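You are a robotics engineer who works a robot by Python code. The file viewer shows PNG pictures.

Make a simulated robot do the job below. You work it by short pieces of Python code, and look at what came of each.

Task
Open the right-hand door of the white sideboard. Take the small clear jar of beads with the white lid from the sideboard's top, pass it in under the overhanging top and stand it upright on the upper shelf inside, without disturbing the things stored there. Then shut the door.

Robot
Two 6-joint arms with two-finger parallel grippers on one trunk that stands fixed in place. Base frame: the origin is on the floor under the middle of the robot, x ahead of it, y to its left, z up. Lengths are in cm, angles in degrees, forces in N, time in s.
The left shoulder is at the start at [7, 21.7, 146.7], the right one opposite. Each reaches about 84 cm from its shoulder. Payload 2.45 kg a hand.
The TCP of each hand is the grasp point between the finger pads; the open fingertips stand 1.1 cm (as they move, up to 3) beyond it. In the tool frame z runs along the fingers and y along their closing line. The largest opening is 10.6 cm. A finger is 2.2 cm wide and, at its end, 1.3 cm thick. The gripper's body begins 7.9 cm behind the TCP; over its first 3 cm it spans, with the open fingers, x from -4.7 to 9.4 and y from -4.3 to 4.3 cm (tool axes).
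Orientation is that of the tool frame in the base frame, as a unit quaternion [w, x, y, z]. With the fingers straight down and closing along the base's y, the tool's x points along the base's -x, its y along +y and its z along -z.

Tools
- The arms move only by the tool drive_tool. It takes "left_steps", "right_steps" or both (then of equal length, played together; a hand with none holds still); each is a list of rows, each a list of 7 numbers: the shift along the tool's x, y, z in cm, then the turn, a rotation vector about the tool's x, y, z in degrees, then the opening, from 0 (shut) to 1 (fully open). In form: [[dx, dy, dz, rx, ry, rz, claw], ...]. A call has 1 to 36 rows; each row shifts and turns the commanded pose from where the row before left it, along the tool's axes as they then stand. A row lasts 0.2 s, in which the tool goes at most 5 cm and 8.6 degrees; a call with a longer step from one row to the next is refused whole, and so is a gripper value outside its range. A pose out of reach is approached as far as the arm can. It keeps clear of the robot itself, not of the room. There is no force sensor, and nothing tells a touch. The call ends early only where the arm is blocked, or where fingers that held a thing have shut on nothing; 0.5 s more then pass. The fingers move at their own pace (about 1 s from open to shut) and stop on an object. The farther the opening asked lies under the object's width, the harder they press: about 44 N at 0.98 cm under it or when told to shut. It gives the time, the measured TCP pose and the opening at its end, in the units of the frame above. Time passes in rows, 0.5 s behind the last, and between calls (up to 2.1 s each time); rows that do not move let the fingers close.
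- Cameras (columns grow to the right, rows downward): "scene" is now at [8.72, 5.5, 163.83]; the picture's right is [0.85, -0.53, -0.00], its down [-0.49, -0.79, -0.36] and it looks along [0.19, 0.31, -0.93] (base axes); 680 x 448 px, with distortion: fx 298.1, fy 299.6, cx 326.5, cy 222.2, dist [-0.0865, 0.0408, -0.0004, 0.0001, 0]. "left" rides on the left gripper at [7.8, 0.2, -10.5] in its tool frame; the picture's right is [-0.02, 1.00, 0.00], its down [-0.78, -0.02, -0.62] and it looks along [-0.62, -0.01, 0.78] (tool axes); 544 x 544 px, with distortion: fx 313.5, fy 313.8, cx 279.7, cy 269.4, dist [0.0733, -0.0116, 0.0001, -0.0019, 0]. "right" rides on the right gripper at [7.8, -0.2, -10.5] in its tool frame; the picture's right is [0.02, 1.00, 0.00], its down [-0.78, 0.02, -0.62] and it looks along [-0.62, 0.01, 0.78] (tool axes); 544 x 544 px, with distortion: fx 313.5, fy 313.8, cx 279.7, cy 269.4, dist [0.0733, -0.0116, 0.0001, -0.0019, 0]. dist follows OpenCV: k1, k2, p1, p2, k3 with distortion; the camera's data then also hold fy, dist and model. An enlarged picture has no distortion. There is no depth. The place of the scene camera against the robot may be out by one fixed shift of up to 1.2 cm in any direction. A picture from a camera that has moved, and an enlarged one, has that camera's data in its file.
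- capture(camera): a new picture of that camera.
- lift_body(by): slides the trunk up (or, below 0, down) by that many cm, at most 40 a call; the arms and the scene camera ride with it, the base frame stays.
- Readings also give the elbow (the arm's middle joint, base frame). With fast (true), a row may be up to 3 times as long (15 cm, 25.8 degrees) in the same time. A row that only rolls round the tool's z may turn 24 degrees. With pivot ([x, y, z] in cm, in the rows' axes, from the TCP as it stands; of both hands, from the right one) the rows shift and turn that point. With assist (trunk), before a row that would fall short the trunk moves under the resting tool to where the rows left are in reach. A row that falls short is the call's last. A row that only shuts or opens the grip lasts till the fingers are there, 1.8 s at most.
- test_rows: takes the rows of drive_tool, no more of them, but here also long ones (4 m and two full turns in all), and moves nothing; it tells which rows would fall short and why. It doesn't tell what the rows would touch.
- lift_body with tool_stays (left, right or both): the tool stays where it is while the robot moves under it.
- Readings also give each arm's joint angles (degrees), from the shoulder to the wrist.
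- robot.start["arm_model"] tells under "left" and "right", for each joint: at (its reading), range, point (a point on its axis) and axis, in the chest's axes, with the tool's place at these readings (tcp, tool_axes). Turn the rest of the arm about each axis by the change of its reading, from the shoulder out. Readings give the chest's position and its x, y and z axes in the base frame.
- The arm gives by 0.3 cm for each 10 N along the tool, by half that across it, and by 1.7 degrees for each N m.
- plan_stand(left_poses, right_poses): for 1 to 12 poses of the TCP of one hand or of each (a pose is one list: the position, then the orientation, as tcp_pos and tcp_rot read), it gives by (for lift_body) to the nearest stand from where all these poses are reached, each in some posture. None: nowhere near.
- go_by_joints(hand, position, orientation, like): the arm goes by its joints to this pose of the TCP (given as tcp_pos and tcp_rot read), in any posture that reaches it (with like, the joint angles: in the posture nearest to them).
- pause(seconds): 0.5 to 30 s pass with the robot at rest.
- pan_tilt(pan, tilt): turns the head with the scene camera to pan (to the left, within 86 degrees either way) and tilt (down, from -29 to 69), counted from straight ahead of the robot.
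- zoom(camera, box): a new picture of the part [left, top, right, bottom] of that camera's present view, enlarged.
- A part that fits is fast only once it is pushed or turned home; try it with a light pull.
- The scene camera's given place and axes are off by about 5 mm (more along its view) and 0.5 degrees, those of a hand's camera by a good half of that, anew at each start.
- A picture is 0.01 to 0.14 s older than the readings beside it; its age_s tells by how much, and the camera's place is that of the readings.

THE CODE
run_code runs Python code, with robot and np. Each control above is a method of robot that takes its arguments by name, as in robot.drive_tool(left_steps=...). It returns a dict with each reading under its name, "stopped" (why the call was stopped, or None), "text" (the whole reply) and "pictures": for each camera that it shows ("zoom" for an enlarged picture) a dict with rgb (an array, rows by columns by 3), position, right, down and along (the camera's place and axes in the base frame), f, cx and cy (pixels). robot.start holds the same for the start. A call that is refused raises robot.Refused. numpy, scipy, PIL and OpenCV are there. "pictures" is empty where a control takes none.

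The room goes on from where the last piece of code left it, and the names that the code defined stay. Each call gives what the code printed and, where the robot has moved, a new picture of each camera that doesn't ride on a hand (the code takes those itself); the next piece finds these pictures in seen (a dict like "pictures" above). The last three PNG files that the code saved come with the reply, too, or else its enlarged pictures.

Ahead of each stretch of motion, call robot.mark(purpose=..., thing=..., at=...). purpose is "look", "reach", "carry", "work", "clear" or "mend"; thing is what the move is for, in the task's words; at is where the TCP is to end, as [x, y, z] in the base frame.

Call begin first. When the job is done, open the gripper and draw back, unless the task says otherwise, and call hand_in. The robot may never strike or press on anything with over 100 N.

Request:
begin()

```text
The code runs in /workdir/runs/start0.
t: 0.0
left_tcp_pos: [33.05, 41.56, 102.95]
left_tcp_rot: [-0.001, 0.001, 1.0, -0.001]
left_gripper_width: 10.58
left_joint angles: [-38.6, 86.7, 0.0, 113.5, 69.6, -56.3, 28.6]
left_elbow: [8.1, 51.64, 143.48]
right_tcp_pos: [62.42, -7.45, 115.17]
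right_tcp_rot: [-0.001, -0.001, 1.0, 0.0]
right_gripper_width: 10.6
right_joint angles: [49.9, -16.2, 0.0, 55.9, -10.8, -106.6, 9.4]
right_elbow: [30.73, -13.5, 130.56]
trunk travel left (down, up): [-94.0, 0.0]
chest position: [0.34, 0.18, 146.63]
chest axes: [[1.0, 0.0, -0.0028], [0.0, 1.0, -0.0017], [0.0028, 0.0017, 1.0]]
head pan, tilt: [58.1, 68.8]
at 0 s; pictures: scene
```

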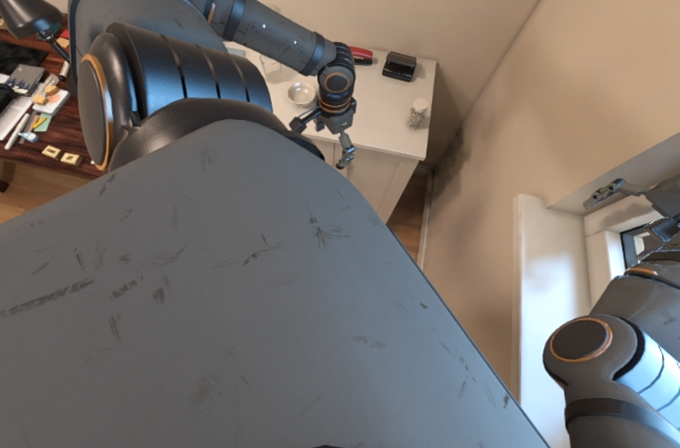

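```python
import json
from PIL import Image
s=robot.start
for k,v in s.items():
    if k not in('pictures',): print(k, v)
def save(p,name,scale=1):
    im=Image.fromarray(np.asarray(p['rgb']).astype('uint8'))
    if scale!=1: im=im.resize((int(im.width*scale),int(im.height*scale)),Image.LANCZOS)
    im.save(name)
for c in ['scene','left','right']:
    r=robot.capture(camera=c)
    p=r['pictures'][c]
    print({k:v for k,v in p.items() if k!='rgb'})
    save(p,c+'.png',2 if c=='scene' else 1.5)
```

```text
stopped None
text t: 0.0
left_tcp_pos: [33.05, 41.56, 102.95]
left_tcp_rot: [-0.001, 0.001, 1.0, -0.001]
left_gripper_width: 10.58
left_joint angles: [-38.6, 86.7, 0.0, 113.5, 69.6, -56.3, 28.6]
left_elbow: [8.1, 51.64, 143.48]
right_tcp_pos: [62.42, -7.45, 115.17]
right_tcp_rot: [-0.001, -0.001, 1.0, 0.0]
right_gripper_width: 10.6
right_joint angles: [49.9, -16.2, 0.0, 55.9, -10.8, -106.6, 9.4]
right_elbow: [30.73, -13.5, 130.56]
trunk travel left (down, up): [-94.0, 0.0]
chest position: [0.34, 0.18, 146.63]
chest axes: [[1.0, 0.0, -0.0028], [0.0, 1.0, -0.0017], [0.0028, 0.0017, 1.0]]
head pan, tilt: [58.1, 68.8]
t 0.0
left_tcp_pos [33.05, 41.56, 102.95]
left_tcp_rot [-0.001, 0.001, 1.0, -0.001]
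left_gripper_width 10.58
left_joint angles [-38.6, 86.7, 0.0, 113.5, 69.6, -56.3, 28.6]
left_elbow [8.1, 51.64, 143.48]
right_tcp_pos [62.42, -7.45, 115.17]
right_tcp_rot [-0.001, -0.001, 1.0, 0.0]
right_gripper_width 10.6
right_joint angles [49.9, -16.2, 0.0, 55.9, -10.8, -106.6, 9.4]
right_elbow [30.73, -13.5, 130.56]
trunk travel left (down, up) [-94.0, 0.0]
chest position [0.34, 0.18, 146.63]
chest axes [[1.0, 0.0, -0.0028], [0.0, 1.0, -0.0017], [0.0028, 0.0017, 1.0]]
head pan, tilt [58.1, 68.8]
arm_model {'left': {'at': [-38.6, 86.75, 0.0, 113.52, 69.56, -56.29, 28.63], 'range': [[-66.0, 170.0], [-23.0, 147.0], [0.0, 0.0], [2.0, 144.0], [-164.0, 164.0], [-115.0, 55.0], [-172.0, 172.0]], 'point': [[6.58, 14.52, 0.09], [6.58, 21.42, 0.1], [6.27, 30.34, -0.28], [7.85, 51.14, -3.01], [16.23, 49.75, -9.57], [32.29, 41.04, -21.69], [32.31, 41.05, -27.19]], 'axis': [[0.0, -1.0, -0.0017], [0.7833, 0.001, -0.6217], [0.0, 0.0, 0.0], [-0.6207, -0.0555, -0.7821], [-0.7323, 0.3975, 0.5529], [-0.4793, -0.8776, -0.004], [-0.004, -0.0023, 1.0]], 'slides': [False, False, False, False, False, False, False], 'tcp': [32.38, 41.09, -43.39], 'tool_axes': [[-1.0, 0.0001, -0.004], [0.0001, 1.0, 0.0023], [0.004, 0.0023, -1.0]]}, 'right': {'at': [49.92, -16.17, 0.0, 55.88, -10.77, -106.56, 9.4], 'range': [[-66.0, 170.0], [-23.0, 147.0], [0.0, 0.0], [2.0, 144.0], [-164.0, 164.0], [-115.0, 55.0], [-172.0, 172.0]], 'point': [[6.58, -15.01, 0.04], [6.58, -21.91, 0.03], [13.16, -19.42, -5.47], [30.4, -13.6, -16.03], [40.89, -11.31, -15.83], [61.59, -7.89, -9.48], [61.62, -7.88, -14.98]], 'axis': [[0.0, -1.0, -0.0017], [-0.6417, 0.0013, -0.767], [0.0, 0.0, 0.0], [0.2135, -0.9602, -0.1803], [0.9444, 0.1557, 0.2895], [0.1631, -0.9866, -0.0014], [0.0043, 0.0022, -1.0]], 'slides': [False, False, False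, False, False, False, False], 'tcp': [61.69, -7.85, -31.18], 'tool_axes': [[-1.0, 0.0002, -0.0043], [0.0002, 1.0, 0.0022], [0.0043, 0.0022, -1.0]]}}
{'position': array([  8.72,   5.5 , 163.83]), 'right': array([ 0.8486, -0.5291, -0.0015]), 'down': array([-0.4941, -0.7915, -0.3596]), 'along': array([ 0.1891,  0.3059, -0.9331]), 'f': 298.1, 'cx': 326.5, 'cy': 222.2, 'fy': 299.6, 'dist': array([-0.0865,  0.0408, -0.0004,  0.0001,  0.    ]), 'model': 'radial', 'age_s': 0.015}
{'position': array([ 25.21,  41.59, 113.59]), 'right': array([ 0.0213,  0.9998, -0.0035]), 'down': array([ 0.7848, -0.0146,  0.6196]), 'along': array([ 0.6194, -0.0159, -0.7849]), 'f': 313.5, 'cx': 279.7, 'cy': 269.4, 'fy': 313.8, 'dist': array([ 0.0733, -0.0116,  0.0001, -0.0019,  0.    ]), 'model': 'radial', 'age_s': 0.021}
{'position': array([ 54.61,  -7.6 , 125.86]), 'right': array([-0.022 ,  0.9998, -0.0012]), 'down': array([0.7839, 0.018 , 0.6206]), 'along': array([ 0.6204,  0.0127, -0.7841]), 'f': 313.5, 'cx': 279.7, 'cy': 269.4, 'fy': 313.8, 'dist': array([ 0.0733, -0.0116,  0.0001, -0.0019,  0.    ]), 'model': 'radial', 'age_s': 0.015}
at 0 s; pictures: scene.png, left.png, right.png
```

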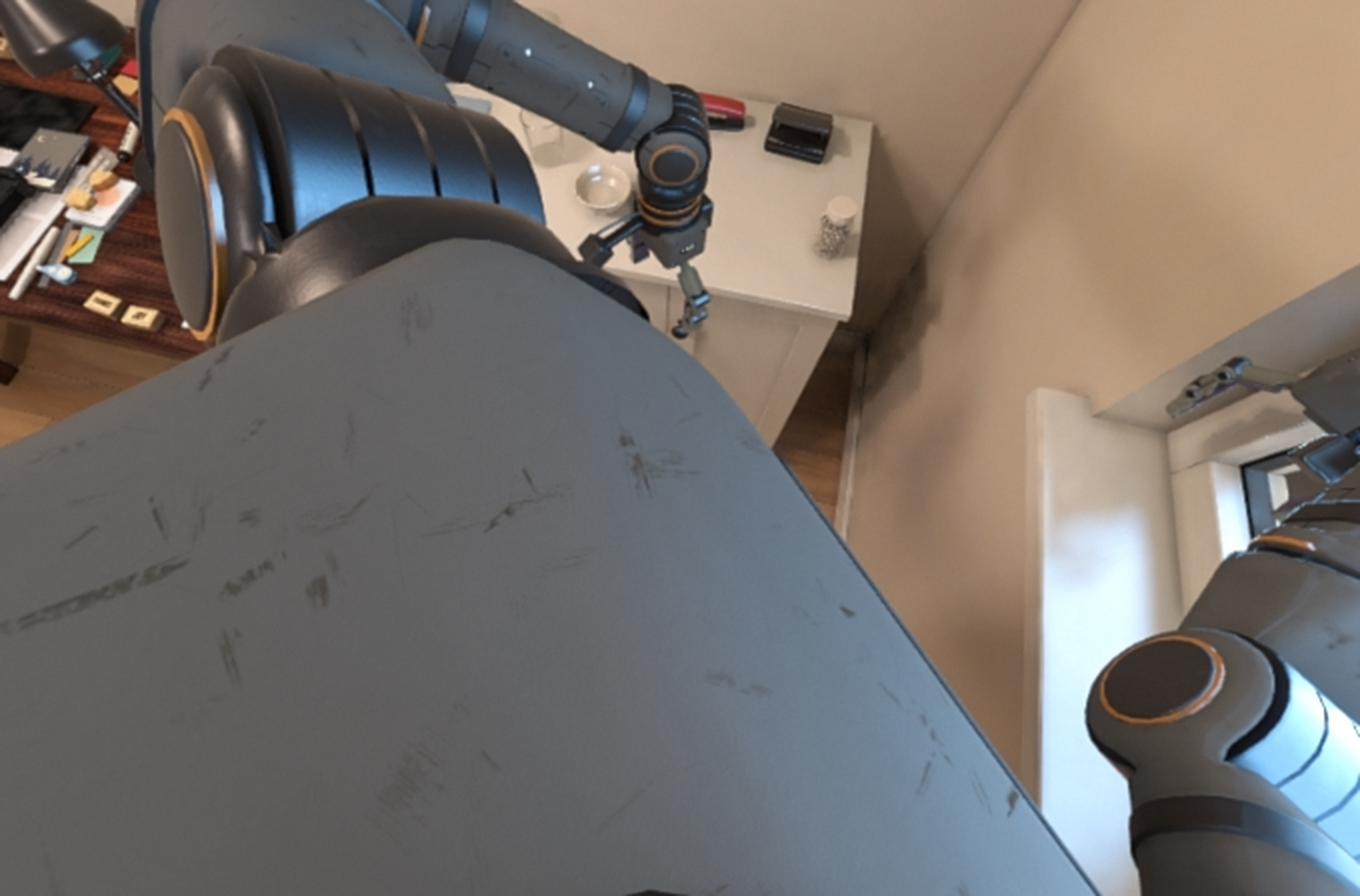

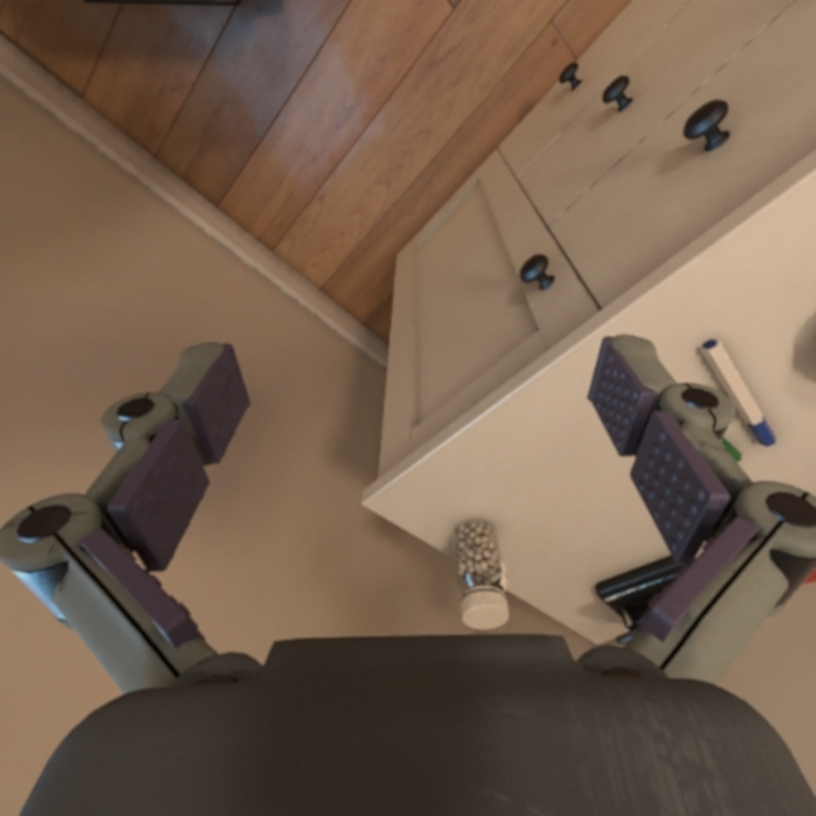

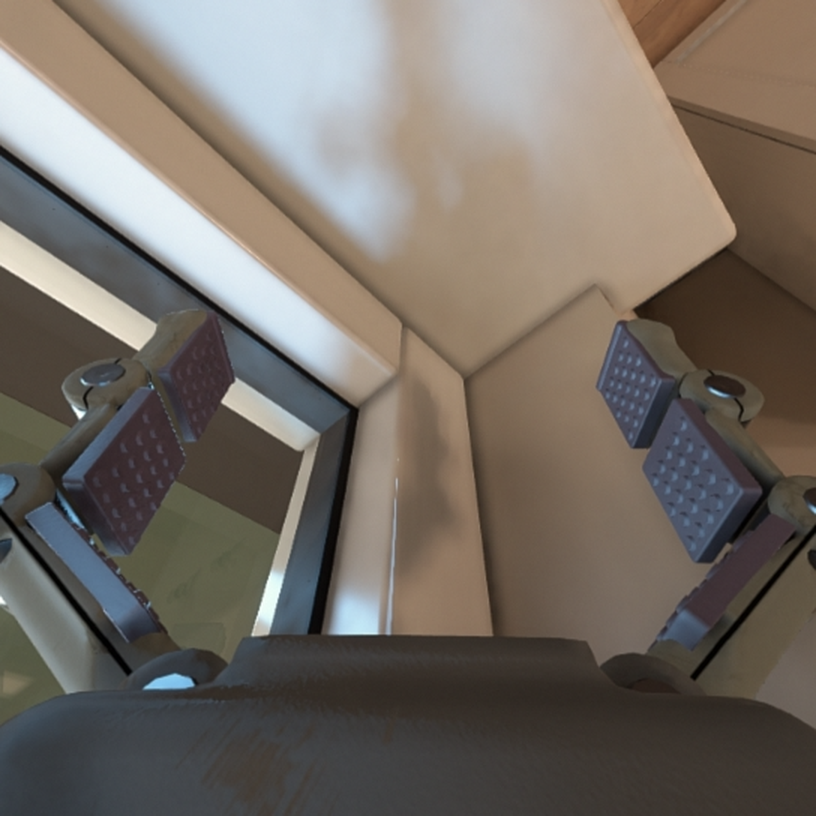

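```python
import cv2
from scipy.spatial.transform import Rotation as Rot
np.set_printoptions(precision=2,suppress=True,linewidth=160)
def ray(p,u,v):
    fy=p.get('fy',p['f'])
    if p.get('dist') is not None and np.any(np.asarray(p['dist'])!=0):
        K=np.array([[p['f'],0,p['cx']],[0,fy,p['cy']],[0,0,1.]])
        x,y=cv2.undistortPointsIter(np.array([[[u,v]]],float),K,np.array(p['dist'],float),None,None,(3,50,1e-9))[0,0]
    else:
        x,y=(u-p['cx'])/p['f'],(v-p['cy'])/fy
    d=x*np.array(p['right'])+y*np.array(p['down'])+np.array(p['along'])
    return np.array(p['position'],float),d/np.linalg.norm(d)
def proj(p,X):
    X=np.atleast_2d(np.array(X,float))-p['position']
    x=X@p['right'];y=X@p['down'];z=X@p['along']
    x=x/z;y=y/z
    if p.get('dist') is not None:
        k1,k2,p1,p2,k3=p['dist'];r2=x*x+y*y
        f=1+k1*r2+k2*r2*r2+k3*r2**3
        x,y=x*f+2*p1*x*y+p2*(r2+2*x*x),y*f+p1*(r2+2*y*y)+2*p2*x*y
    return np.c_[x*p['f']+p['cx'],y*p.get('fy',p['f'])+p['cy']]
def tri(*rays):
    A=np.zeros((3,3));b=np.zeros(3)
    for o,d in rays:
        M=np.eye(3)-np.outer(d,d);A+=M;b+=M@o
    X=np.linalg.solve(A,b)
    return X,[round(float(np.linalg.norm(np.cross(X-o,d))),2) for o,d in rays]
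def onz(r,z):
    o,d=r;return o+d*(z-o[2])/d[2]
def cap(c): return robot.capture(camera=c)['pictures'][c]
def zm(c,box): return robot.zoom(camera=c,box=box)['pictures']['zoom']
S0=cap('scene');L0=cap('left');R0=cap('right')
zs0=zm('scene',[320,40,460,180]); zl0=zm('left',[220,290,400,470]); zl1=zm('left',[250,30,510,290])
for z,n in((zs0,'a'),(zl0,'b'),(zl1,'c')):
    print(z['rgb'].shape,{k:v for k,v in z.items() if k!='rgb'}); save(z,n+'.png')
```

```text
(449, 680, 3) {'position': array([  8.72,   5.5 , 163.83]), 'right': array([ 0.85, -0.53, -0.  ]), 'down': array([-0.49, -0.79, -0.36]), 'along': array([ 0.19,  0.31, -0.93]), 'f': 916.4, 'cx': 137.2, 'cy': 578.3, 'age_s': 0.015}
(544, 544, 3) {'position': array([ 25.21,  41.59, 113.59]), 'right': array([ 0.02,  1.  , -0.  ]), 'down': array([ 0.78, -0.01,  0.62]), 'along': array([ 0.62, -0.02, -0.78]), 'f': 953.9, 'cx': 180.9, 'cy': -56.0, 'age_s': 0.021}
(544, 544, 3) {'position': array([ 25.21,  41.59, 113.59]), 'right': array([ 0.02,  1.  , -0.  ]), 'down': array([ 0.78, -0.01,  0.62]), 'along': array([ 0.62, -0.02, -0.78]), 'f': 673.8, 'cx': 63.6, 'cy': 497.7, 'age_s': 0.021}
at 0 s; pictures: a.png, b.png, c.png
```

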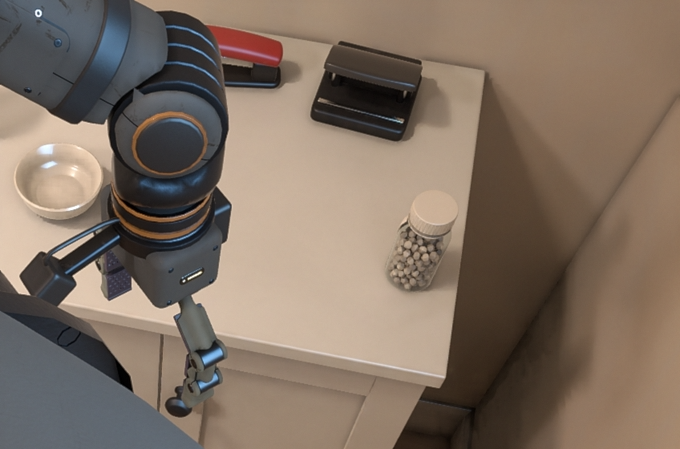

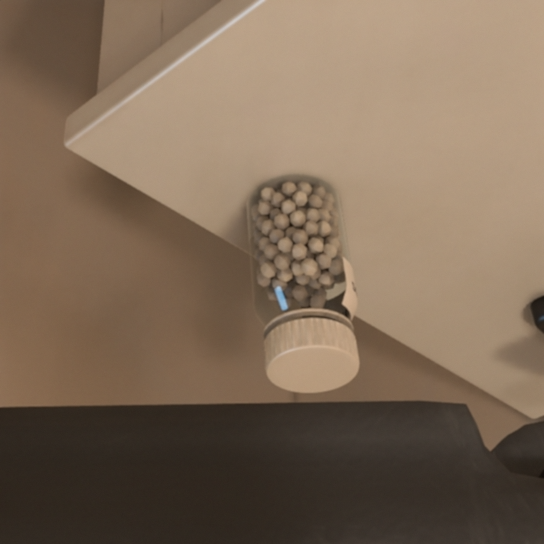

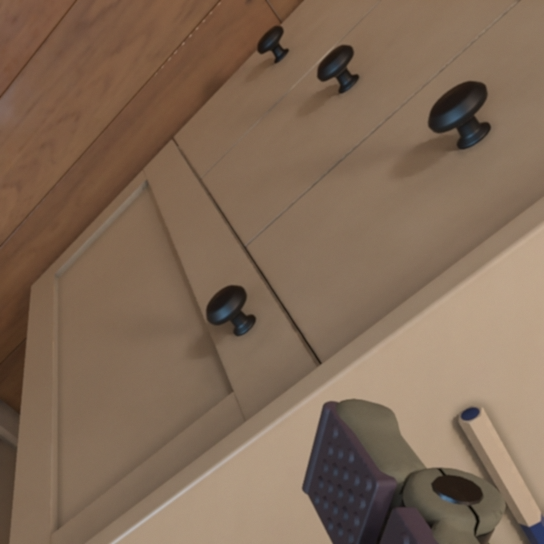

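```python
print('corner',tri(ray(zs0,445,378),ray(zl0,66,146)))
print('lid',tri(ray(zs0,435,207),ray(zl0,313,369)))
print('knob',tri(ray(zs0,178,406),ray(zl1,226,304)))
C,_=tri(ray(zs0,445,378),ray(zl0,66,146))
zt=C[2]
for n,r in dict(backcorner=ray(zs0,486,70),front=ray(zs0,100,312),frontL=ray(zl0,264,0),frontL2=ray(zl1,543,222),sideL=ray(zl0,532,418),pen=ray(zl1,470,412)).items(): print(n,onz(r,zt))
for n,r in dict(skirt1=ray(L0,0,35/1.5),skirt2=ray(L0,388/1.5,343/1.5),s3=ray(S0,856/2,345/2),s4=ray(S0,835/2,520/2),base1=ray(L0,85/1.5,2),base2=ray(L0,240/1.5,3)).items(): print(n,onz(r,0))
print('sill corner',tri(ray(S0,1030/2,392/2),ray(R0,735/1.5,238/1.5)))
print('sill-wall',tri(ray(S0,1092/2,415/2),ray(R0,597/1.5,285/1.5)))
print('sill-frame',tri(ray(S0,1168/2,433/2),ray(R0,467/1.5,378/1.5)))
```

```text
corner (array([65.17, 34.64, 80.54]), [0.26, 0.26])
lid (array([70.37, 47.35, 90.32]), [0.52, 0.52])
knob (array([42.97, 51.77, 70.89]), [0.08, 0.08])
backcorner [97.91 67.16 80.54]
front [38.7  61.53 80.54]
frontL [54.67 44.69 80.54]
frontL2 [35.16 63.86 80.54]
sideL [95.5  65.42 80.54]
pen [45.54 64.07 80.54]
skirt1 [ 27.9  -35.07   0.  ]
skirt2 [93.01 30.96  0.  ]
s3 [114.59  53.61   0.  ]
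s4 [73.56 12.54  0.  ]
base1 [ 23.34 -17.86   0.  ]
base2 [23.26  9.23  0.  ]
sill corner (array([ 62.49,   7.78, 102.34]), [0.13, 0.13])
sill-wall (array([ 64.51,   1.49, 104.18]), [0.36, 0.36])
sill-frame (array([ 69.4 ,  -4.55, 105.19]), [0.3, 0.3])
at 0 s; pictures: none, as the robot has not moved
```

```python
robot.mark(purpose="look",thing="white sideboard",at=[33.05,41.56,102.95])
r=robot.pan_tilt(pan=36,tilt=46)
print(r['text'])
S1=cap('scene');save(S1,'s1.png',2)
print({k:v for k,v in S1.items() if k!='rgb'})
```

```text
t: 1.3
left_tcp_pos: [33.01, 41.55, 102.92]
left_tcp_rot: [-0.001, 0.001, 1.0, -0.001]
left_gripper_width: 10.58
left_joint angles: [-38.5, 86.5, 0.0, 113.5, 69.5, -56.4, 28.5]
left_elbow: [8.21, 51.65, 143.38]
right_tcp_pos: [62.38, -7.44, 115.17]
right_tcp_rot: [-0.001, -0.001, 1.0, 0.0]
right_gripper_width: 10.6
right_joint angles: [49.9, -16.2, 0.0, 55.9, -10.8, -106.6, 9.4]
right_elbow: [30.73, -13.5, 130.56]
trunk travel left (down, up): [-94.0, 0.0]
chest position: [0.33, 0.18, 146.63]
chest axes: [[1.0, 0.0, -0.0028], [0.0, 1.0, -0.0017], [0.0028, 0.0017, 1.0]]
head pan, tilt: [36.0, 46.0]
{'position': array([ 12.85,   5.65, 166.89]), 'right': array([ 0.59, -0.81, -0.  ]), 'down': array([-0.58, -0.42, -0.69]), 'along': array([ 0.56,  0.41, -0.72]), 'f': 298.1, 'cx': 326.5, 'cy': 222.2, 'fy': 299.6, 'dist': array([-0.09,  0.04, -0.  ,  0.  ,  0.  ]), 'model': 'radial', 'age_s': 0.041}
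at 1 s; pictures: scene, s1.png
```

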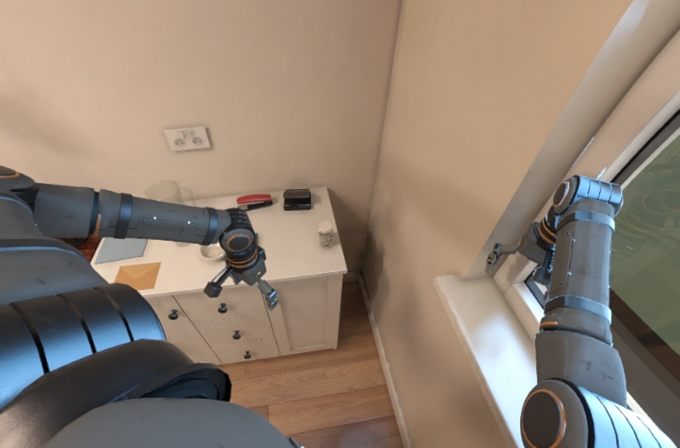

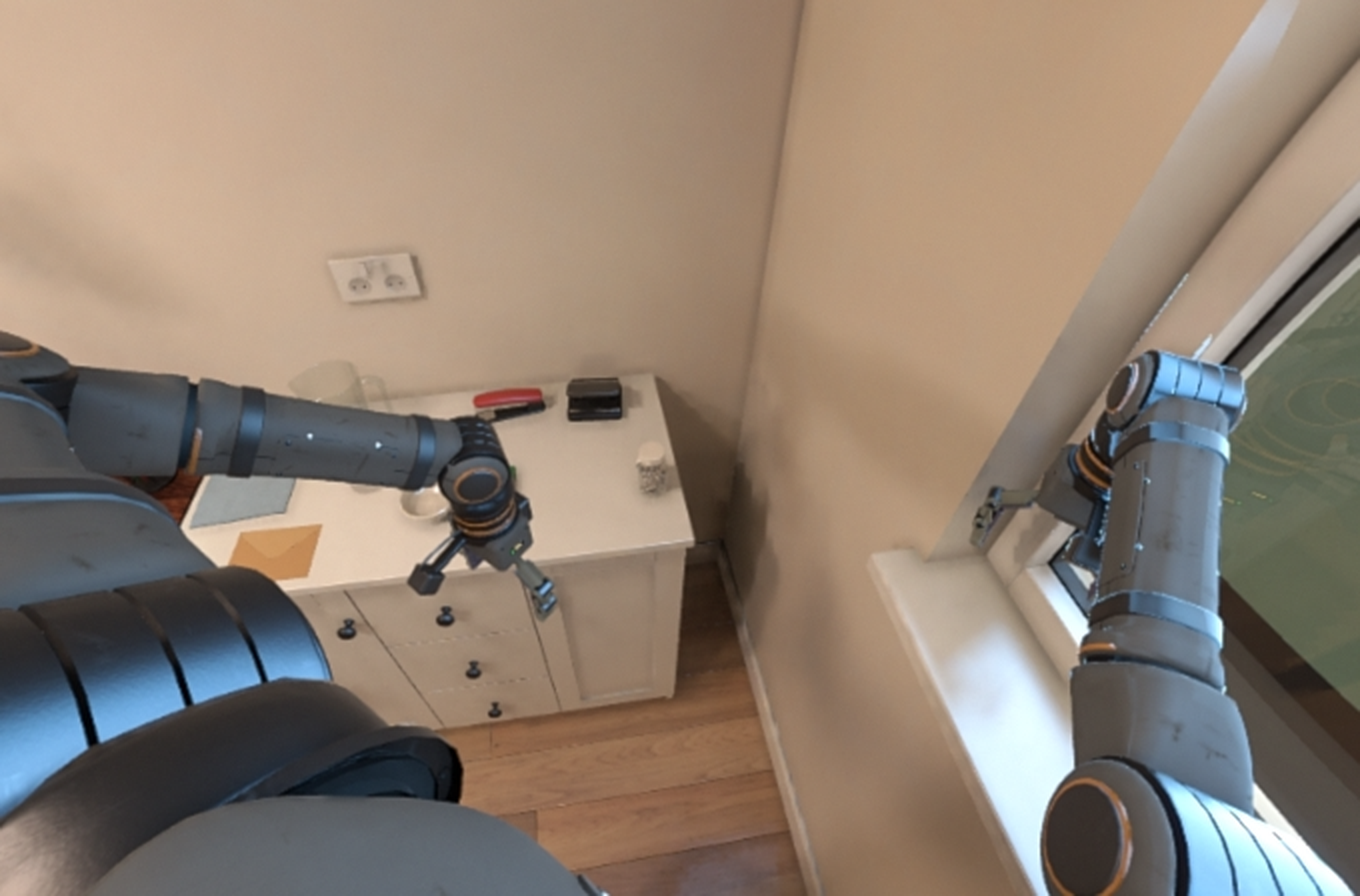

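```python
zs1=zm('scene',[240,260,380,365]); save(zs1,'a.png',1.5)
zs2=zm('scene',[400,200,600,448]); save(zs2,'b.png',1.5)
L1=cap('left')
zl2=zm('left',[225,80,425,350]); save(zl2,'c.png',1.5)
for z in (zs1,zs2,zl2): print(z['rgb'].shape)
```

```text
(449, 680, 3)
(449, 680, 3)
(544, 544, 3)
at 1 s; pictures: a.png, b.png, c.png
```

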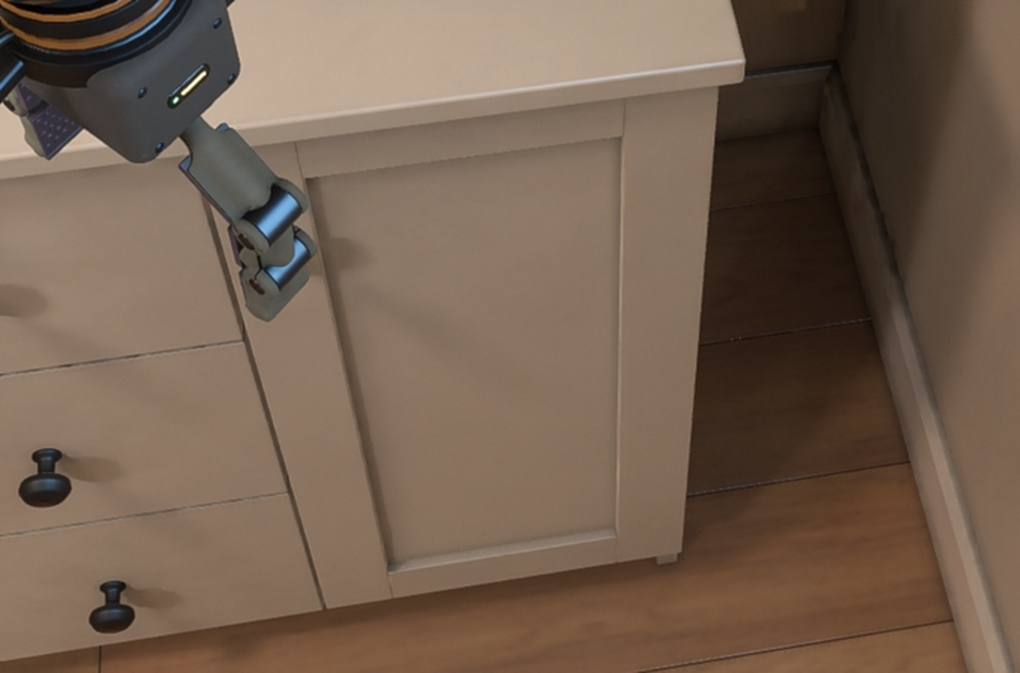

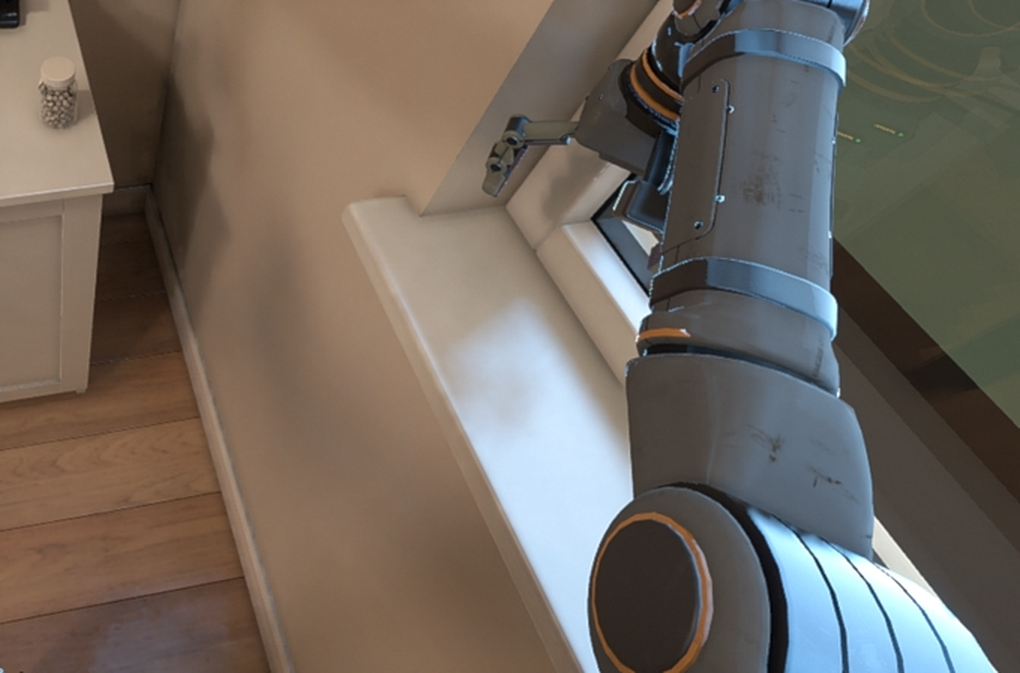

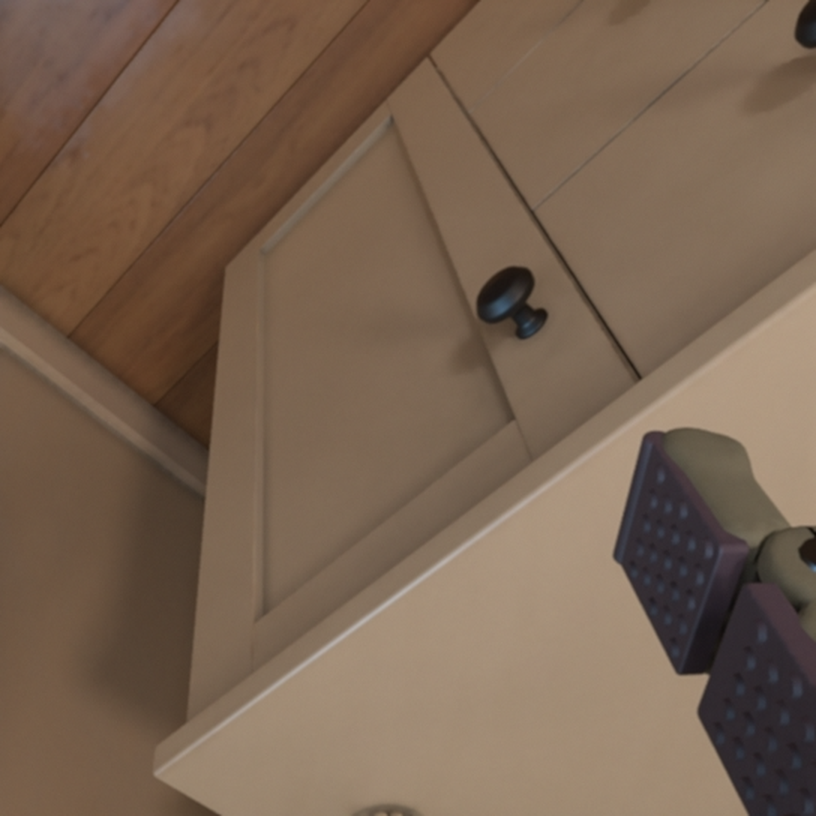

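```python
ANG=45.0
def Rz(a): return Rot.from_euler('z',a,degrees=True).as_matrix()
def toS(X): return np.array(X,float)@Rz(ANG)
def toB(X): return np.array(X,float)@Rz(ANG).T
k=1.5
def T2(a,b):
    X,e=tri(ray(zs1,a[0]/k,a[1]/k),ray(zl2,b[0]/k,b[1]/k)); return toS(X),e
print('top corner',T2((744,62),(155,774)))
print('panel TL',T2((305,178),(516,420)))
print('panel TR',T2((623,136),(254,623)))
print('panel BL',T2((388,571),(389,108)))
print('door BL',T2((326,608),(429,56)))
print('door BR',T2((682,552),(226,267)))
print('drawer gap',T2((243,340),(534,209)))
print('knob2',toS(tri(ray(zs1,45/k,490/k),ray(zl1,335,63))[0]))
print('knob3',toS(tri(ray(zs1,111/k,618/k),ray(zl1,270,40))[0]))
print('knob1',toS(tri(ray(S1,445/2,619/2),ray(zl1,457,107))[0]))
for p in [(960,660),(900,420),(820,130)]: print('skirt',toS(onz(ray(zs1,p[0]/k,p[1]/k),0)))
for p in [(345,208),(560,672),(422,214),(505,205)]: print('sill',toS(onz(ray(zs2,p[0]/k,p[1]/k),104)))
print('sill tri',toS(tri(ray(zs2,422/k,214/k),ray(R0,597/1.5,285/1.5))[0]),toS(tri(ray(zs2,505/k,205/k),ray(R0,467/1.5,378/1.5))[0]))

AM=robot.start['arm_model']
CH=np.array(robot.start['chest position']);CA=np.array(robot.start['chest axes']).T
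def fk(side,q,dz=0,full=False):
    m=AM[side];R=np.eye(3);t=np.zeros(3);pts=[]
    for i in range(7):
        p=np.array(m['point'][i]);a=np.array(m['axis'][i])
        pts.append(R@p+t)
        if np.linalg.norm(a)<.5: continue
        Ri=Rot.from_rotvec(a/np.linalg.norm(a)*np.radians(q[i]-m['at'][i])).as_matrix()
        t=t+R@(p-Ri@p);R=R@Ri
    c=CH+[0,0,dz]
    P=c+CA@(R@np.array(m['tcp'])+t);RR=CA@R@np.array(m['tool_axes']).T
    if full: return P,RR,[c+CA@p for p in pts]
    return P,RR
for s_ in('left','right'):
    print(fk(s_,robot.start[s_+'_joint angles'],full=True))
```

```text
top corner (array([ 70.55, -21.37,  80.72]), [0.4, 0.4])
panel TL (array([70.11,  3.54, 75.77]), [0.36, 0.36])
panel TR (array([ 71.18, -14.65,  73.83]), [0.43, 0.43])
panel BL (array([68.32,  3.68, 23.69]), [0.04, 0.04])
door BL (array([68.87,  8.75, 17.58]), [0.32, 0.32])
door BR (array([ 69.74, -19.34,  14.26]), [0.06, 0.06])
drawer gap (array([68.55,  9.02, 61.91]), [0.07, 0.07])
knob2 [66.   22.19 51.95]
knob3 [66.34 22.44 29.23]
knob1 [61.87 19.89 81.63]
skirt [ 62.49 -42.44   0.  ]
skirt [ 83.83 -42.9   -0.  ]
skirt [115.68 -42.81   0.  ]
sill [ 49.24 -38.16 104.  ]
sill [ 14.16 -37.6  104.  ]
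sill [ 47.48 -45.07 104.  ]
sill [ 47.18 -53.34 104.  ]
sill tri [ 46.69 -44.6  104.42] [ 46.32 -52.59 104.67]
(array([ 32.58,  41.19, 103.06]), array([[-1., -0.,  0.],
       [-0.,  1., -0.],
       [-0., -0., -1.]]), [array([  6.92,  14.7 , 146.68]), array([  6.92,  21.6 , 146.68]), array([  6.6 ,  30.52, 146.27]), array([  8.17,  51.31, 143.49]), array([ 16.53,  49.92, 136.91]), array([ 32.56,  41.19, 124.76]), array([ 32.56,  41.19, 119.26])])
(array([ 61.92,  -7.7 , 115.29]), array([[-1.,  0.,  0.],
       [ 0.,  1.,  0.],
       [-0.,  0., -1.]]), [array([  6.92, -14.83, 146.68]), array([  6.92, -21.73, 146.68]), array([ 13.48, -19.24, 141.15]), array([ 30.69, -13.43, 130.53]), array([ 41.18, -11.14, 130.7 ]), array([ 61.89,  -7.7 , 136.99]), array([ 61.9 ,  -7.7 , 131.49])])
at 1 s; pictures: none, as the robot has not moved
```

```python
from scipy.optimize import least_squares
OFF={'left':np.array([.45,.36,-.12]),'right':np.array([.48,.25,-.12])}
def ori(psi,phi,rho=0):
    # heading psi from sideboard inward normal, pitch phi down, roll rho (0: camera up)
    a=np.radians(psi+ANG);f=np.radians(phi)
    z=np.array([np.cos(a)*np.cos(f),np.sin(a)*np.cos(f),-np.sin(f)])
    x=np.array([np.cos(a)*np.sin(f),np.sin(a)*np.sin(f),np.cos(f)])
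    return np.c_[x,np.cross(z,x),z]@Rz(rho)
IDX=[0,1,3,4,5,6]
def rod(a,t):
    K=np.array([[0,-a[2],a[1]],[a[2],0,-a[0]],[-a[1],a[0],0]]);return np.eye(3)+np.sin(t)*K+(1-np.cos(t))*K@K
_M={s_:dict(p=np.array(AM[s_]['point']),a=np.array([np.array(a)/max(np.linalg.norm(a),1e-9) for a in AM[s_]['axis']]),at=np.array(AM[s_]['at']),tcp=np.array(AM[s_]['tcp']),ax=Rot.from_matrix(np.array(AM[s_]['tool_axes']).T).as_matrix(),rng=np.array(AM[s_]['range'])) for s_ in AM}
def fk(side,q,dz=0,full=False):
    m=_M[side];R=np.eye(3);t=np.zeros(3);pts=[];axs=[]
    for i in range(7):
        p=m['p'][i];pts.append(R@p+t);axs.append(R@m['a'][i])
        if i==2: continue
        Ri=rod(m['a'][i],np.radians(q[i]-m['at'][i]))
        t=t+R@(p-Ri@p);R=R@Ri
    c=CH+[0,0,dz]
    P=c+CA@(R@m['tcp']+t);RR=CA@R@m['ax']
    if full: return P,RR,np.array([c+CA@p for p in pts]),np.array([CA@a for a in axs])
    return P,RR
def ik(side,P,R,q0,dz=0,it=60):
    q=np.array(q0,float);rng=_M[side]['rng']
    for _ in range(it):
        p,r,pts,axs=fk(side,q,dz,True)
        e=np.r_[P-p,20*Rot.from_matrix(R@r.T).as_rotvec()]
        if np.linalg.norm(e)<.01: break
        J=np.array([np.r_[np.cross(axs[i],p-pts[i]),20*axs[i]] for i in IDX]).T
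        d=np.linalg.solve(J.T@J+.5*np.eye(6),J.T@e)
        d*=min(1,.5/np.abs(d).max())
        q[IDX]+=np.degrees(d);q=np.clip(q,rng[:,0],rng[:,1])
    return q,np.linalg.norm(e)
def allik(side,P,R,dz,n=24):
    rs=np.random.RandomState(0);rng=_M[side]['rng'];out=[]
    for _ in range(n):
        q,e=ik(side,P,R,rs.uniform(rng[:,0],rng[:,1]),dz)
        if e<.1 and not any(np.abs(q-o).max()<3 for o in out): out.append(q)
    return out
H=np.array([69.5,-19.3]);KN=np.array([66.2,6.2,71.5])
def knob_at(th):
    v=Rz(th)[:2,:2]@(KN[:2]-H);return np.r_[H+v,KN[2]]
def show(name,Ps,o,dz):
    sols=allik('left',toB(Ps),ori(*o),dz,14)
    print(name,np.round(Ps),o,[ (np.round(q[IDX]).astype(int).tolist(),np.round(toS(fk('left',q,dz,True)[2][3])).astype(int).tolist()) for q in sols])
import time;t0=time.time()
for dz in(-30,-45):
    print('dz',dz)
    show('knob',knob_at(0),(0,40,0),dz)
    show('knob45',knob_at(45),(45,40,0),dz)
    show('knob90',knob_at(85),(85,40,0),dz)
    show('knobH',knob_at(0),(0,0,90),dz)
    show('knobH45',knob_at(45),(0,0,90),dz)
    show('knobH85',knob_at(85),(20,0,90),dz)
    show('jar',[83.2,-16.3,85.5],(-20,15,0),dz)
    show('pre',[60,-5,58],(0,15,0),dz)
    show('place',[82,-5,55],(0,15,0),dz)
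print(time.time()-t0)
```

```text
dz -30
knob [66.  6. 72.] (0, 40, 0) [([-26, 45, 103, -10, -53, -100], [31, 30, 97])]
knob45 [49. -4. 72.] (45, 40, 0) [([-10, -13, 101, -63, -89, -93], [14, 7, 88])]
knob90 [ 44. -20.  72.] (85, 40, 0) []
knobH [66.  6. 72.] (0, 0, 90) [([-20, 22, 80, 84, 48, 41], [23, 23, 90]), ([-20, 22, 80, -96, -48, -139], [23, 23, 90])]
knobH45 [49. -4. 72.] (0, 0, 90) [([-29, -8, 91, -124, -52, -142], [9, 16, 90]), ([-29, -8, 91, 56, 52, 38], [9, 16, 90])]
knobH85 [ 44. -20.  72.] (20, 0, 90) []
jar [ 83. -16.  86.] (-20, 15, 0) [([21, 23, 71, -22, -25, -135], [37, 10, 92]), ([21, 23, 71, 158, 25, 45], [37, 10, 92])]
pre [60 -5 58] (0, 15, 0) [([-2, 3, 52, -108, -45, -47], [22, 10, 87]), ([-2, 3, 52, 72, 45, 133], [22, 10, 87])]
place [82 -5 55] (0, 15, 0) []
dz -45
knob [66.  6. 72.] (0, 40, 0) []
knob45 [49. -4. 72.] (45, 40, 0) []
knob90 [ 44. -20.  72.] (85, 40, 0) []
knobH [66.  6. 72.] (0, 0, 90) [([-34, 47, 114, -60, -64, -161], [29, 32, 83])]
knobH45 [49. -4. 72.] (0, 0, 90) [([-41, -20, 125, -117, -34, -166], [2, 15, 79]), ([-41, -20, 125, 63, 34, 14], [2, 14, 79])]
knobH85 [ 44. -20.  72.] (20, 0, 90) []
jar [ 83. -16.  86.] (-20, 15, 0) [([26, 30, 88, -3, -46, -149], [41, 11, 80])]
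pre [60 -5 58] (0, 15, 0) [([-19, 5, 98, -75, -45, -89], [17, 17, 73]), ([-19, 5, 98, 105, 45, 91], [17, 17, 73])]
place [82 -5 55] (0, 15, 0) [([21, 19, 43, 97, 29, 113], [36, 8, 76]), ([21, 19, 43, -83, -29, -67], [36, 8, 76])]
3.659249782562256
at 1 s; pictures: none, as the robot has not moved
```

```python
rngL=_M['left']['rng']
def margin(side,q):
    r=_M[side]['rng'][IDX];return np.minimum(q[IDX]-r[:,0],r[:,1]-q[IDX]).min()
seeds=[[-20,10,0,80,-90,-45,-100],[-20,10,0,80,80,40,40],[-20,10,0,80,-90,-45,60],[-20,10,0,80,80,40,-130],[-20,10,0,80,0,-40,-130],[-20,10,0,80,0,20,0]]
def sols(Ps,o,dz):
    out=[]
    for s_ in seeds:
        q,e=ik('left',toB(Ps),ori(*o),s_,dz,30)
        if e<.1 and not any(np.abs(q-x).max()<3 for x in out): out.append(q)
    return out
for dz in(-20,-30,-40,-50):
    print('dz',dz)
    for th in(0,30,60,70,80,90):
        row=[]
        for psi in(-30,-15,0,15):
            ss=sols(knob_at(th),(psi,0,90),dz)
            row.append(f"{psi}:"+' '.join(str(np.round(q[IDX]).astype(int).tolist()).replace(' ','') for q in ss))
        print(' ',th,' | '.join(row))
```

```text
dz -20
  0 -30: | -15:[-4,19,38,-142,-52,-94] [-4,19,38,38,52,86] | 0:[-1,15,39,-123,-55,-111] [-1,15,39,57,55,69] | 15:[8,11,30,-110,-63,-121]
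  30 -30:[-21,14,58,-155,-52,-92] [-21,14,58,25,52,88] | -15:[-19,8,60,-138,-54,-109] [-19,8,60,42,54,71] | 0:[-15,2,58,-125,-60,-122] | 15:[-7,-2,51,-114,-71,-130]
  60 -30:[-21,-2,62,-161,-51,-104] [-21,-2,62,19,51,76] | -15:[-17,-8,58,-147,-58,-118] | 0:[-10,-12,50,-134,-69,-127] | 15:[2,-15,35,-122,-83,-129]
  70 -30:[-17,-6,59,-163,-51,-107] [-17,-6,59,17,51,73] | -15:[-12,-12,52,-149,-60,-120] | 0:[-3,-16,40,-136,-73,-127] | 15:
  80 -30:[-12,-10,53,-164,-52,-110] [-12,-10,53,16,52,70] | -15:[-5,-15,43,-149,-64,-122] | 0:[11,-18,19,-134,-82,-124] | 15:
  90 -30:[-4,-13,44,-163,-54,-113] [-4,-13,44,17,54,67] | -15:[6,-17,27,-147,-70,-122] | 0: | 15:
dz -30
  0 -30:[-26,35,74,-134,-39,-94] [-26,35,74,47,39,86] | -15:[-25,29,79,-110,-41,-120] [-25,29,79,70,41,60] | 0:[-20,22,79,-96,-48,-139] [-20,22,80,84,48,41] | 15:[-12,15,76,-90,-60,-150]
  30 -30:[-38,21,91,-134,-40,-110] [-38,21,91,46,40,70] | -15:[-35,12,93,-120,-43,-129] [-35,12,93,60,43,51] | 0:[-29,4,91,-112,-52,-143] [-29,4,91,68,52,37] | 15:[-22,-2,87,-106,-63,-151]
  60 -30:[-36,-3,94,-156,-34,-113] [-36,-3,94,24,34,67] | -15:[-32,-12,91,-144,-42,-130] [-32,-12,91,36,42,50] | 0:[-26,-19,86,-135,-53,-141] [-26,-19,86,45,53,39] | 15:[-17,-22,78,-126,-68,-149]
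  70 -30:[-32,-10,92,-162,-33,-113] [-32,-10,92,17,33,67] | -15:[-28,-18,88,-149,-43,-131] [-28,-18,88,31,43,49] | 0: | 15:
  80 -30:[-28,-16,88,14,33,65] | -15:[-23,-23,82,-152,-44,-133] [-23,-23,82,28,44,47] | 0: | 15:
  90 -30:[-22,-19,82,13,33,61] | -15: | 0: | 15:
dz -40
  0 -30:[-46,59,99,-92,-46,-116] [-46,59,99,88,46,64] | -15:[-39,48,103,-78,-49,-140] [-39,48,103,102,49,40] | 0:[-30,35,104,-72,-55,-158] | 15:[-20,24,100,-72,-65,-168]
  30 -30:[-51,39,115,-101,-43,-133] [-51,39,115,79,43,47] | -15:[-45,21,117,-96,-44,-151] [-45,21,117,84,44,29] | 0:[-38,6,115,-96,-49,-163] [-38,6,115,84,49,17] | 15:[-29,-4,110,-99,-59,-170]
  60 -30:[-45,-5,118,-146,-21,-126] [-45,-5,118,34,21,54] | -15:[-42,-21,115,-145,-27,-138] [-42,-21,115,35,27,42] | 0: | 15:
  70 -30:[-42,-17,116,10,18,67] | -15: | 0: | 15:
  80 -30: | -15: | 0: | 15:
  90 -30: | -15: | 0: | 15:
dz -50
  0 -30: | -15: | 0:[-42,70,122,-44,-80,-154] | 15:
  30 -30: | -15:[-54,51,137,-69,-67,-162] | 0:[-41,12,135,101,54,-3] | 15:[-31,-7,129,-91,-56,170]
  60 -30:[-51,-12,139,-119,-7,-158] [-51,-12,139,61,7,22] | -15: | 0: | 15:
  70 -30: | -15: | 0: | 15:
  80 -30: | -15: | 0: | 15:
  90 -30: | -15: | 0: | 15:
at 1 s; pictures: none, as the robot has not moved
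```

```python
def Rq(q): return Rot.from_quat([q[1],q[2],q[3],q[0]]).as_matrix()
def qR(R):
    x,y,z,w=Rot.from_matrix(R).as_quat();return [w,x,y,z]
P0=np.array(robot.start['left_tcp_pos']);Rl0=Rq(robot.start['left_tcp_rot'])
def intool(p,u,v,P,R,axis,val):
    o,d=ray(p,u,v);o=R.T@(o-P);d=R.T@d;return o+d*(val-o[axis])/d[axis]
for uv in[(607,337),(590,392),(623,455),(657,393)]: print(intool(L0,uv[0]/1.5,uv[1]/1.5,P0,Rl0,1,5.29))
for uv in[(231,344),(249,400),(217,461),(184,402)]: print(intool(L0,uv[0]/1.5,uv[1]/1.5,P0,Rl0,1,-5.29))
def Ry(a): return Rot.from_euler('y',a,degrees=True).as_matrix()
def kori(th,al,be): # closing axis in the door plane (roll al), swung about it by be
    return ori(th,0,al)@Ry(be)
def hp(R):
    z=toS(R[:,2]);return np.round([np.degrees(np.arctan2(z[1],z[0])),-np.degrees(np.arcsin(z[2]))])
res=[]
for dz in(-10,-15,-20,-25,-30):
  for al,sg in((90,1),(110,1),(130,1),(150,1),(0,-1),(-30,-1),(-50,-1),(-70,-1),(-90,-1)):
    for be in(50,60,70):
      for s_ in seeds[:4]:
        q,e=ik('left',toB(knob_at(0)),kori(0,al,sg*be),s_,dz,30)
        if e>.1: continue
        q0=q.copy();thm=0;ql=q
        for th in range(5,101,5):
            q,e=ik('left',toB(knob_at(th)),kori(th,al,sg*be),q,dz,12)
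            if e>.1 or margin('left',q)<3 or q[3]<15: break
            thm=th;ql=q
        if thm>=75: res.append((thm,dz,al,sg*be,tuple(hp(kori(0,al,sg*be))),tuple(np.round(q0[IDX]).astype(int)),tuple(np.round(ql[IDX]).astype(int))))
for x in sorted(set(res),reverse=True)[:60]: print(x[:4],np.array(x[4]),np.array(x[5]),np.array(x[6]))
```

```text
[0.7  5.29 1.42]
[-1.42  5.29  1.59]
[-1.28  5.29 -1.42]
[ 1.17  5.29 -1.9 ]
[ 1.17 -5.29  0.57]
[-0.77 -5.29  0.59]
[-0.64 -5.29 -2.08]
[ 1.49 -5.29 -2.39]
(100, -25, 0, -70) [-0. 70.] [ -10   45   87   31  -64 -132] [ 36 -14  44 -20 -99 -25]
(100, -30, 0, -70) [-0. 70.] [ -14   55   96   38  -67 -125] [  33  -15   57  -22 -109  -28]
(95, -20, 0, -70) [-0. 70.] [  -6   38   77   25  -59 -137] [ 33 -13  40 -21 -91 -28]
(95, -25, 0, -60) [-0. 60.] [ -16   44   92   18  -57 -123] [  40  -15   33  -25 -102  -27]
(90, -15, 0, -70) [-0. 70.] [  -1   32   65   22  -51 -142] [ 33 -11  29 -22 -80 -30]
(90, -20, 0, -60) [-0. 60.] [ -11   36   82   13  -51 -128] [ 39 -14  26 -27 -92 -29]
(85, -15, 150, 70) [-54.  54.] [ -6  39  55  84 -32  -2] [ 10 -20  54 -59 -70 163]
(85, -25, 0, -50) [-0. 50.] [ -19   40   94    2  -51 -114] [  33  -16   41  -38 -107  -38]
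(80, -10, 150, 70) [-54.  54.] [  8  32  29  96 -33 -28] [ 11 -16  44 -61 -61 167]
(80, -10, 0, -70) [-0. 70.] [   7   27   47   19  -41 -148] [ 27  -9  29 -25 -72 -39]
(80, -15, 150, 60) [-41.  49.] [-12  36  61  80 -19   3] [ 13 -19  48 -64 -75 164]
(80, -15, 0, -60) [-0. 60.] [  -6   30   69    9  -43 -132] [ 28 -12  34 -32 -86 -38]
(80, -20, 0, -50) [-0. 50.] [ -15   33   83   -4  -44 -117] [ 31 -15  34 -39 -98 -38]
(75, -15, 150, 50) [-31.  42.] [-14  33  63  68  -6  12] [ 17 -18  39 -68 -80 166]
(75, -15, 150, 50) [-31.  42.] [-14  33  63  67  -6  13] [ 17 -18  39 -68 -80 166]
(75, -15, -30, -50) [-31.  42.] [ -14   33   63   68   -6 -167] [ 16 -18  39 -68 -80 -14]
(75, -15, -30, -50) [-31.  42.] [ -14   33   63   67   -6 -167] [ 16 -18  39 -68 -80 -14]
(75, -15, -50, -70) [-65.  37.] [  8  36  23 -54  50 -46] [ -6 -20  63 -88 -54  -2]
(75, -30, 0, -60) [-0. 60.] [ -20   55  101   25  -61 -116] [  12  -18   85  -45 -111  -65]
at 1 s; pictures: none, as the robot has not moved
```

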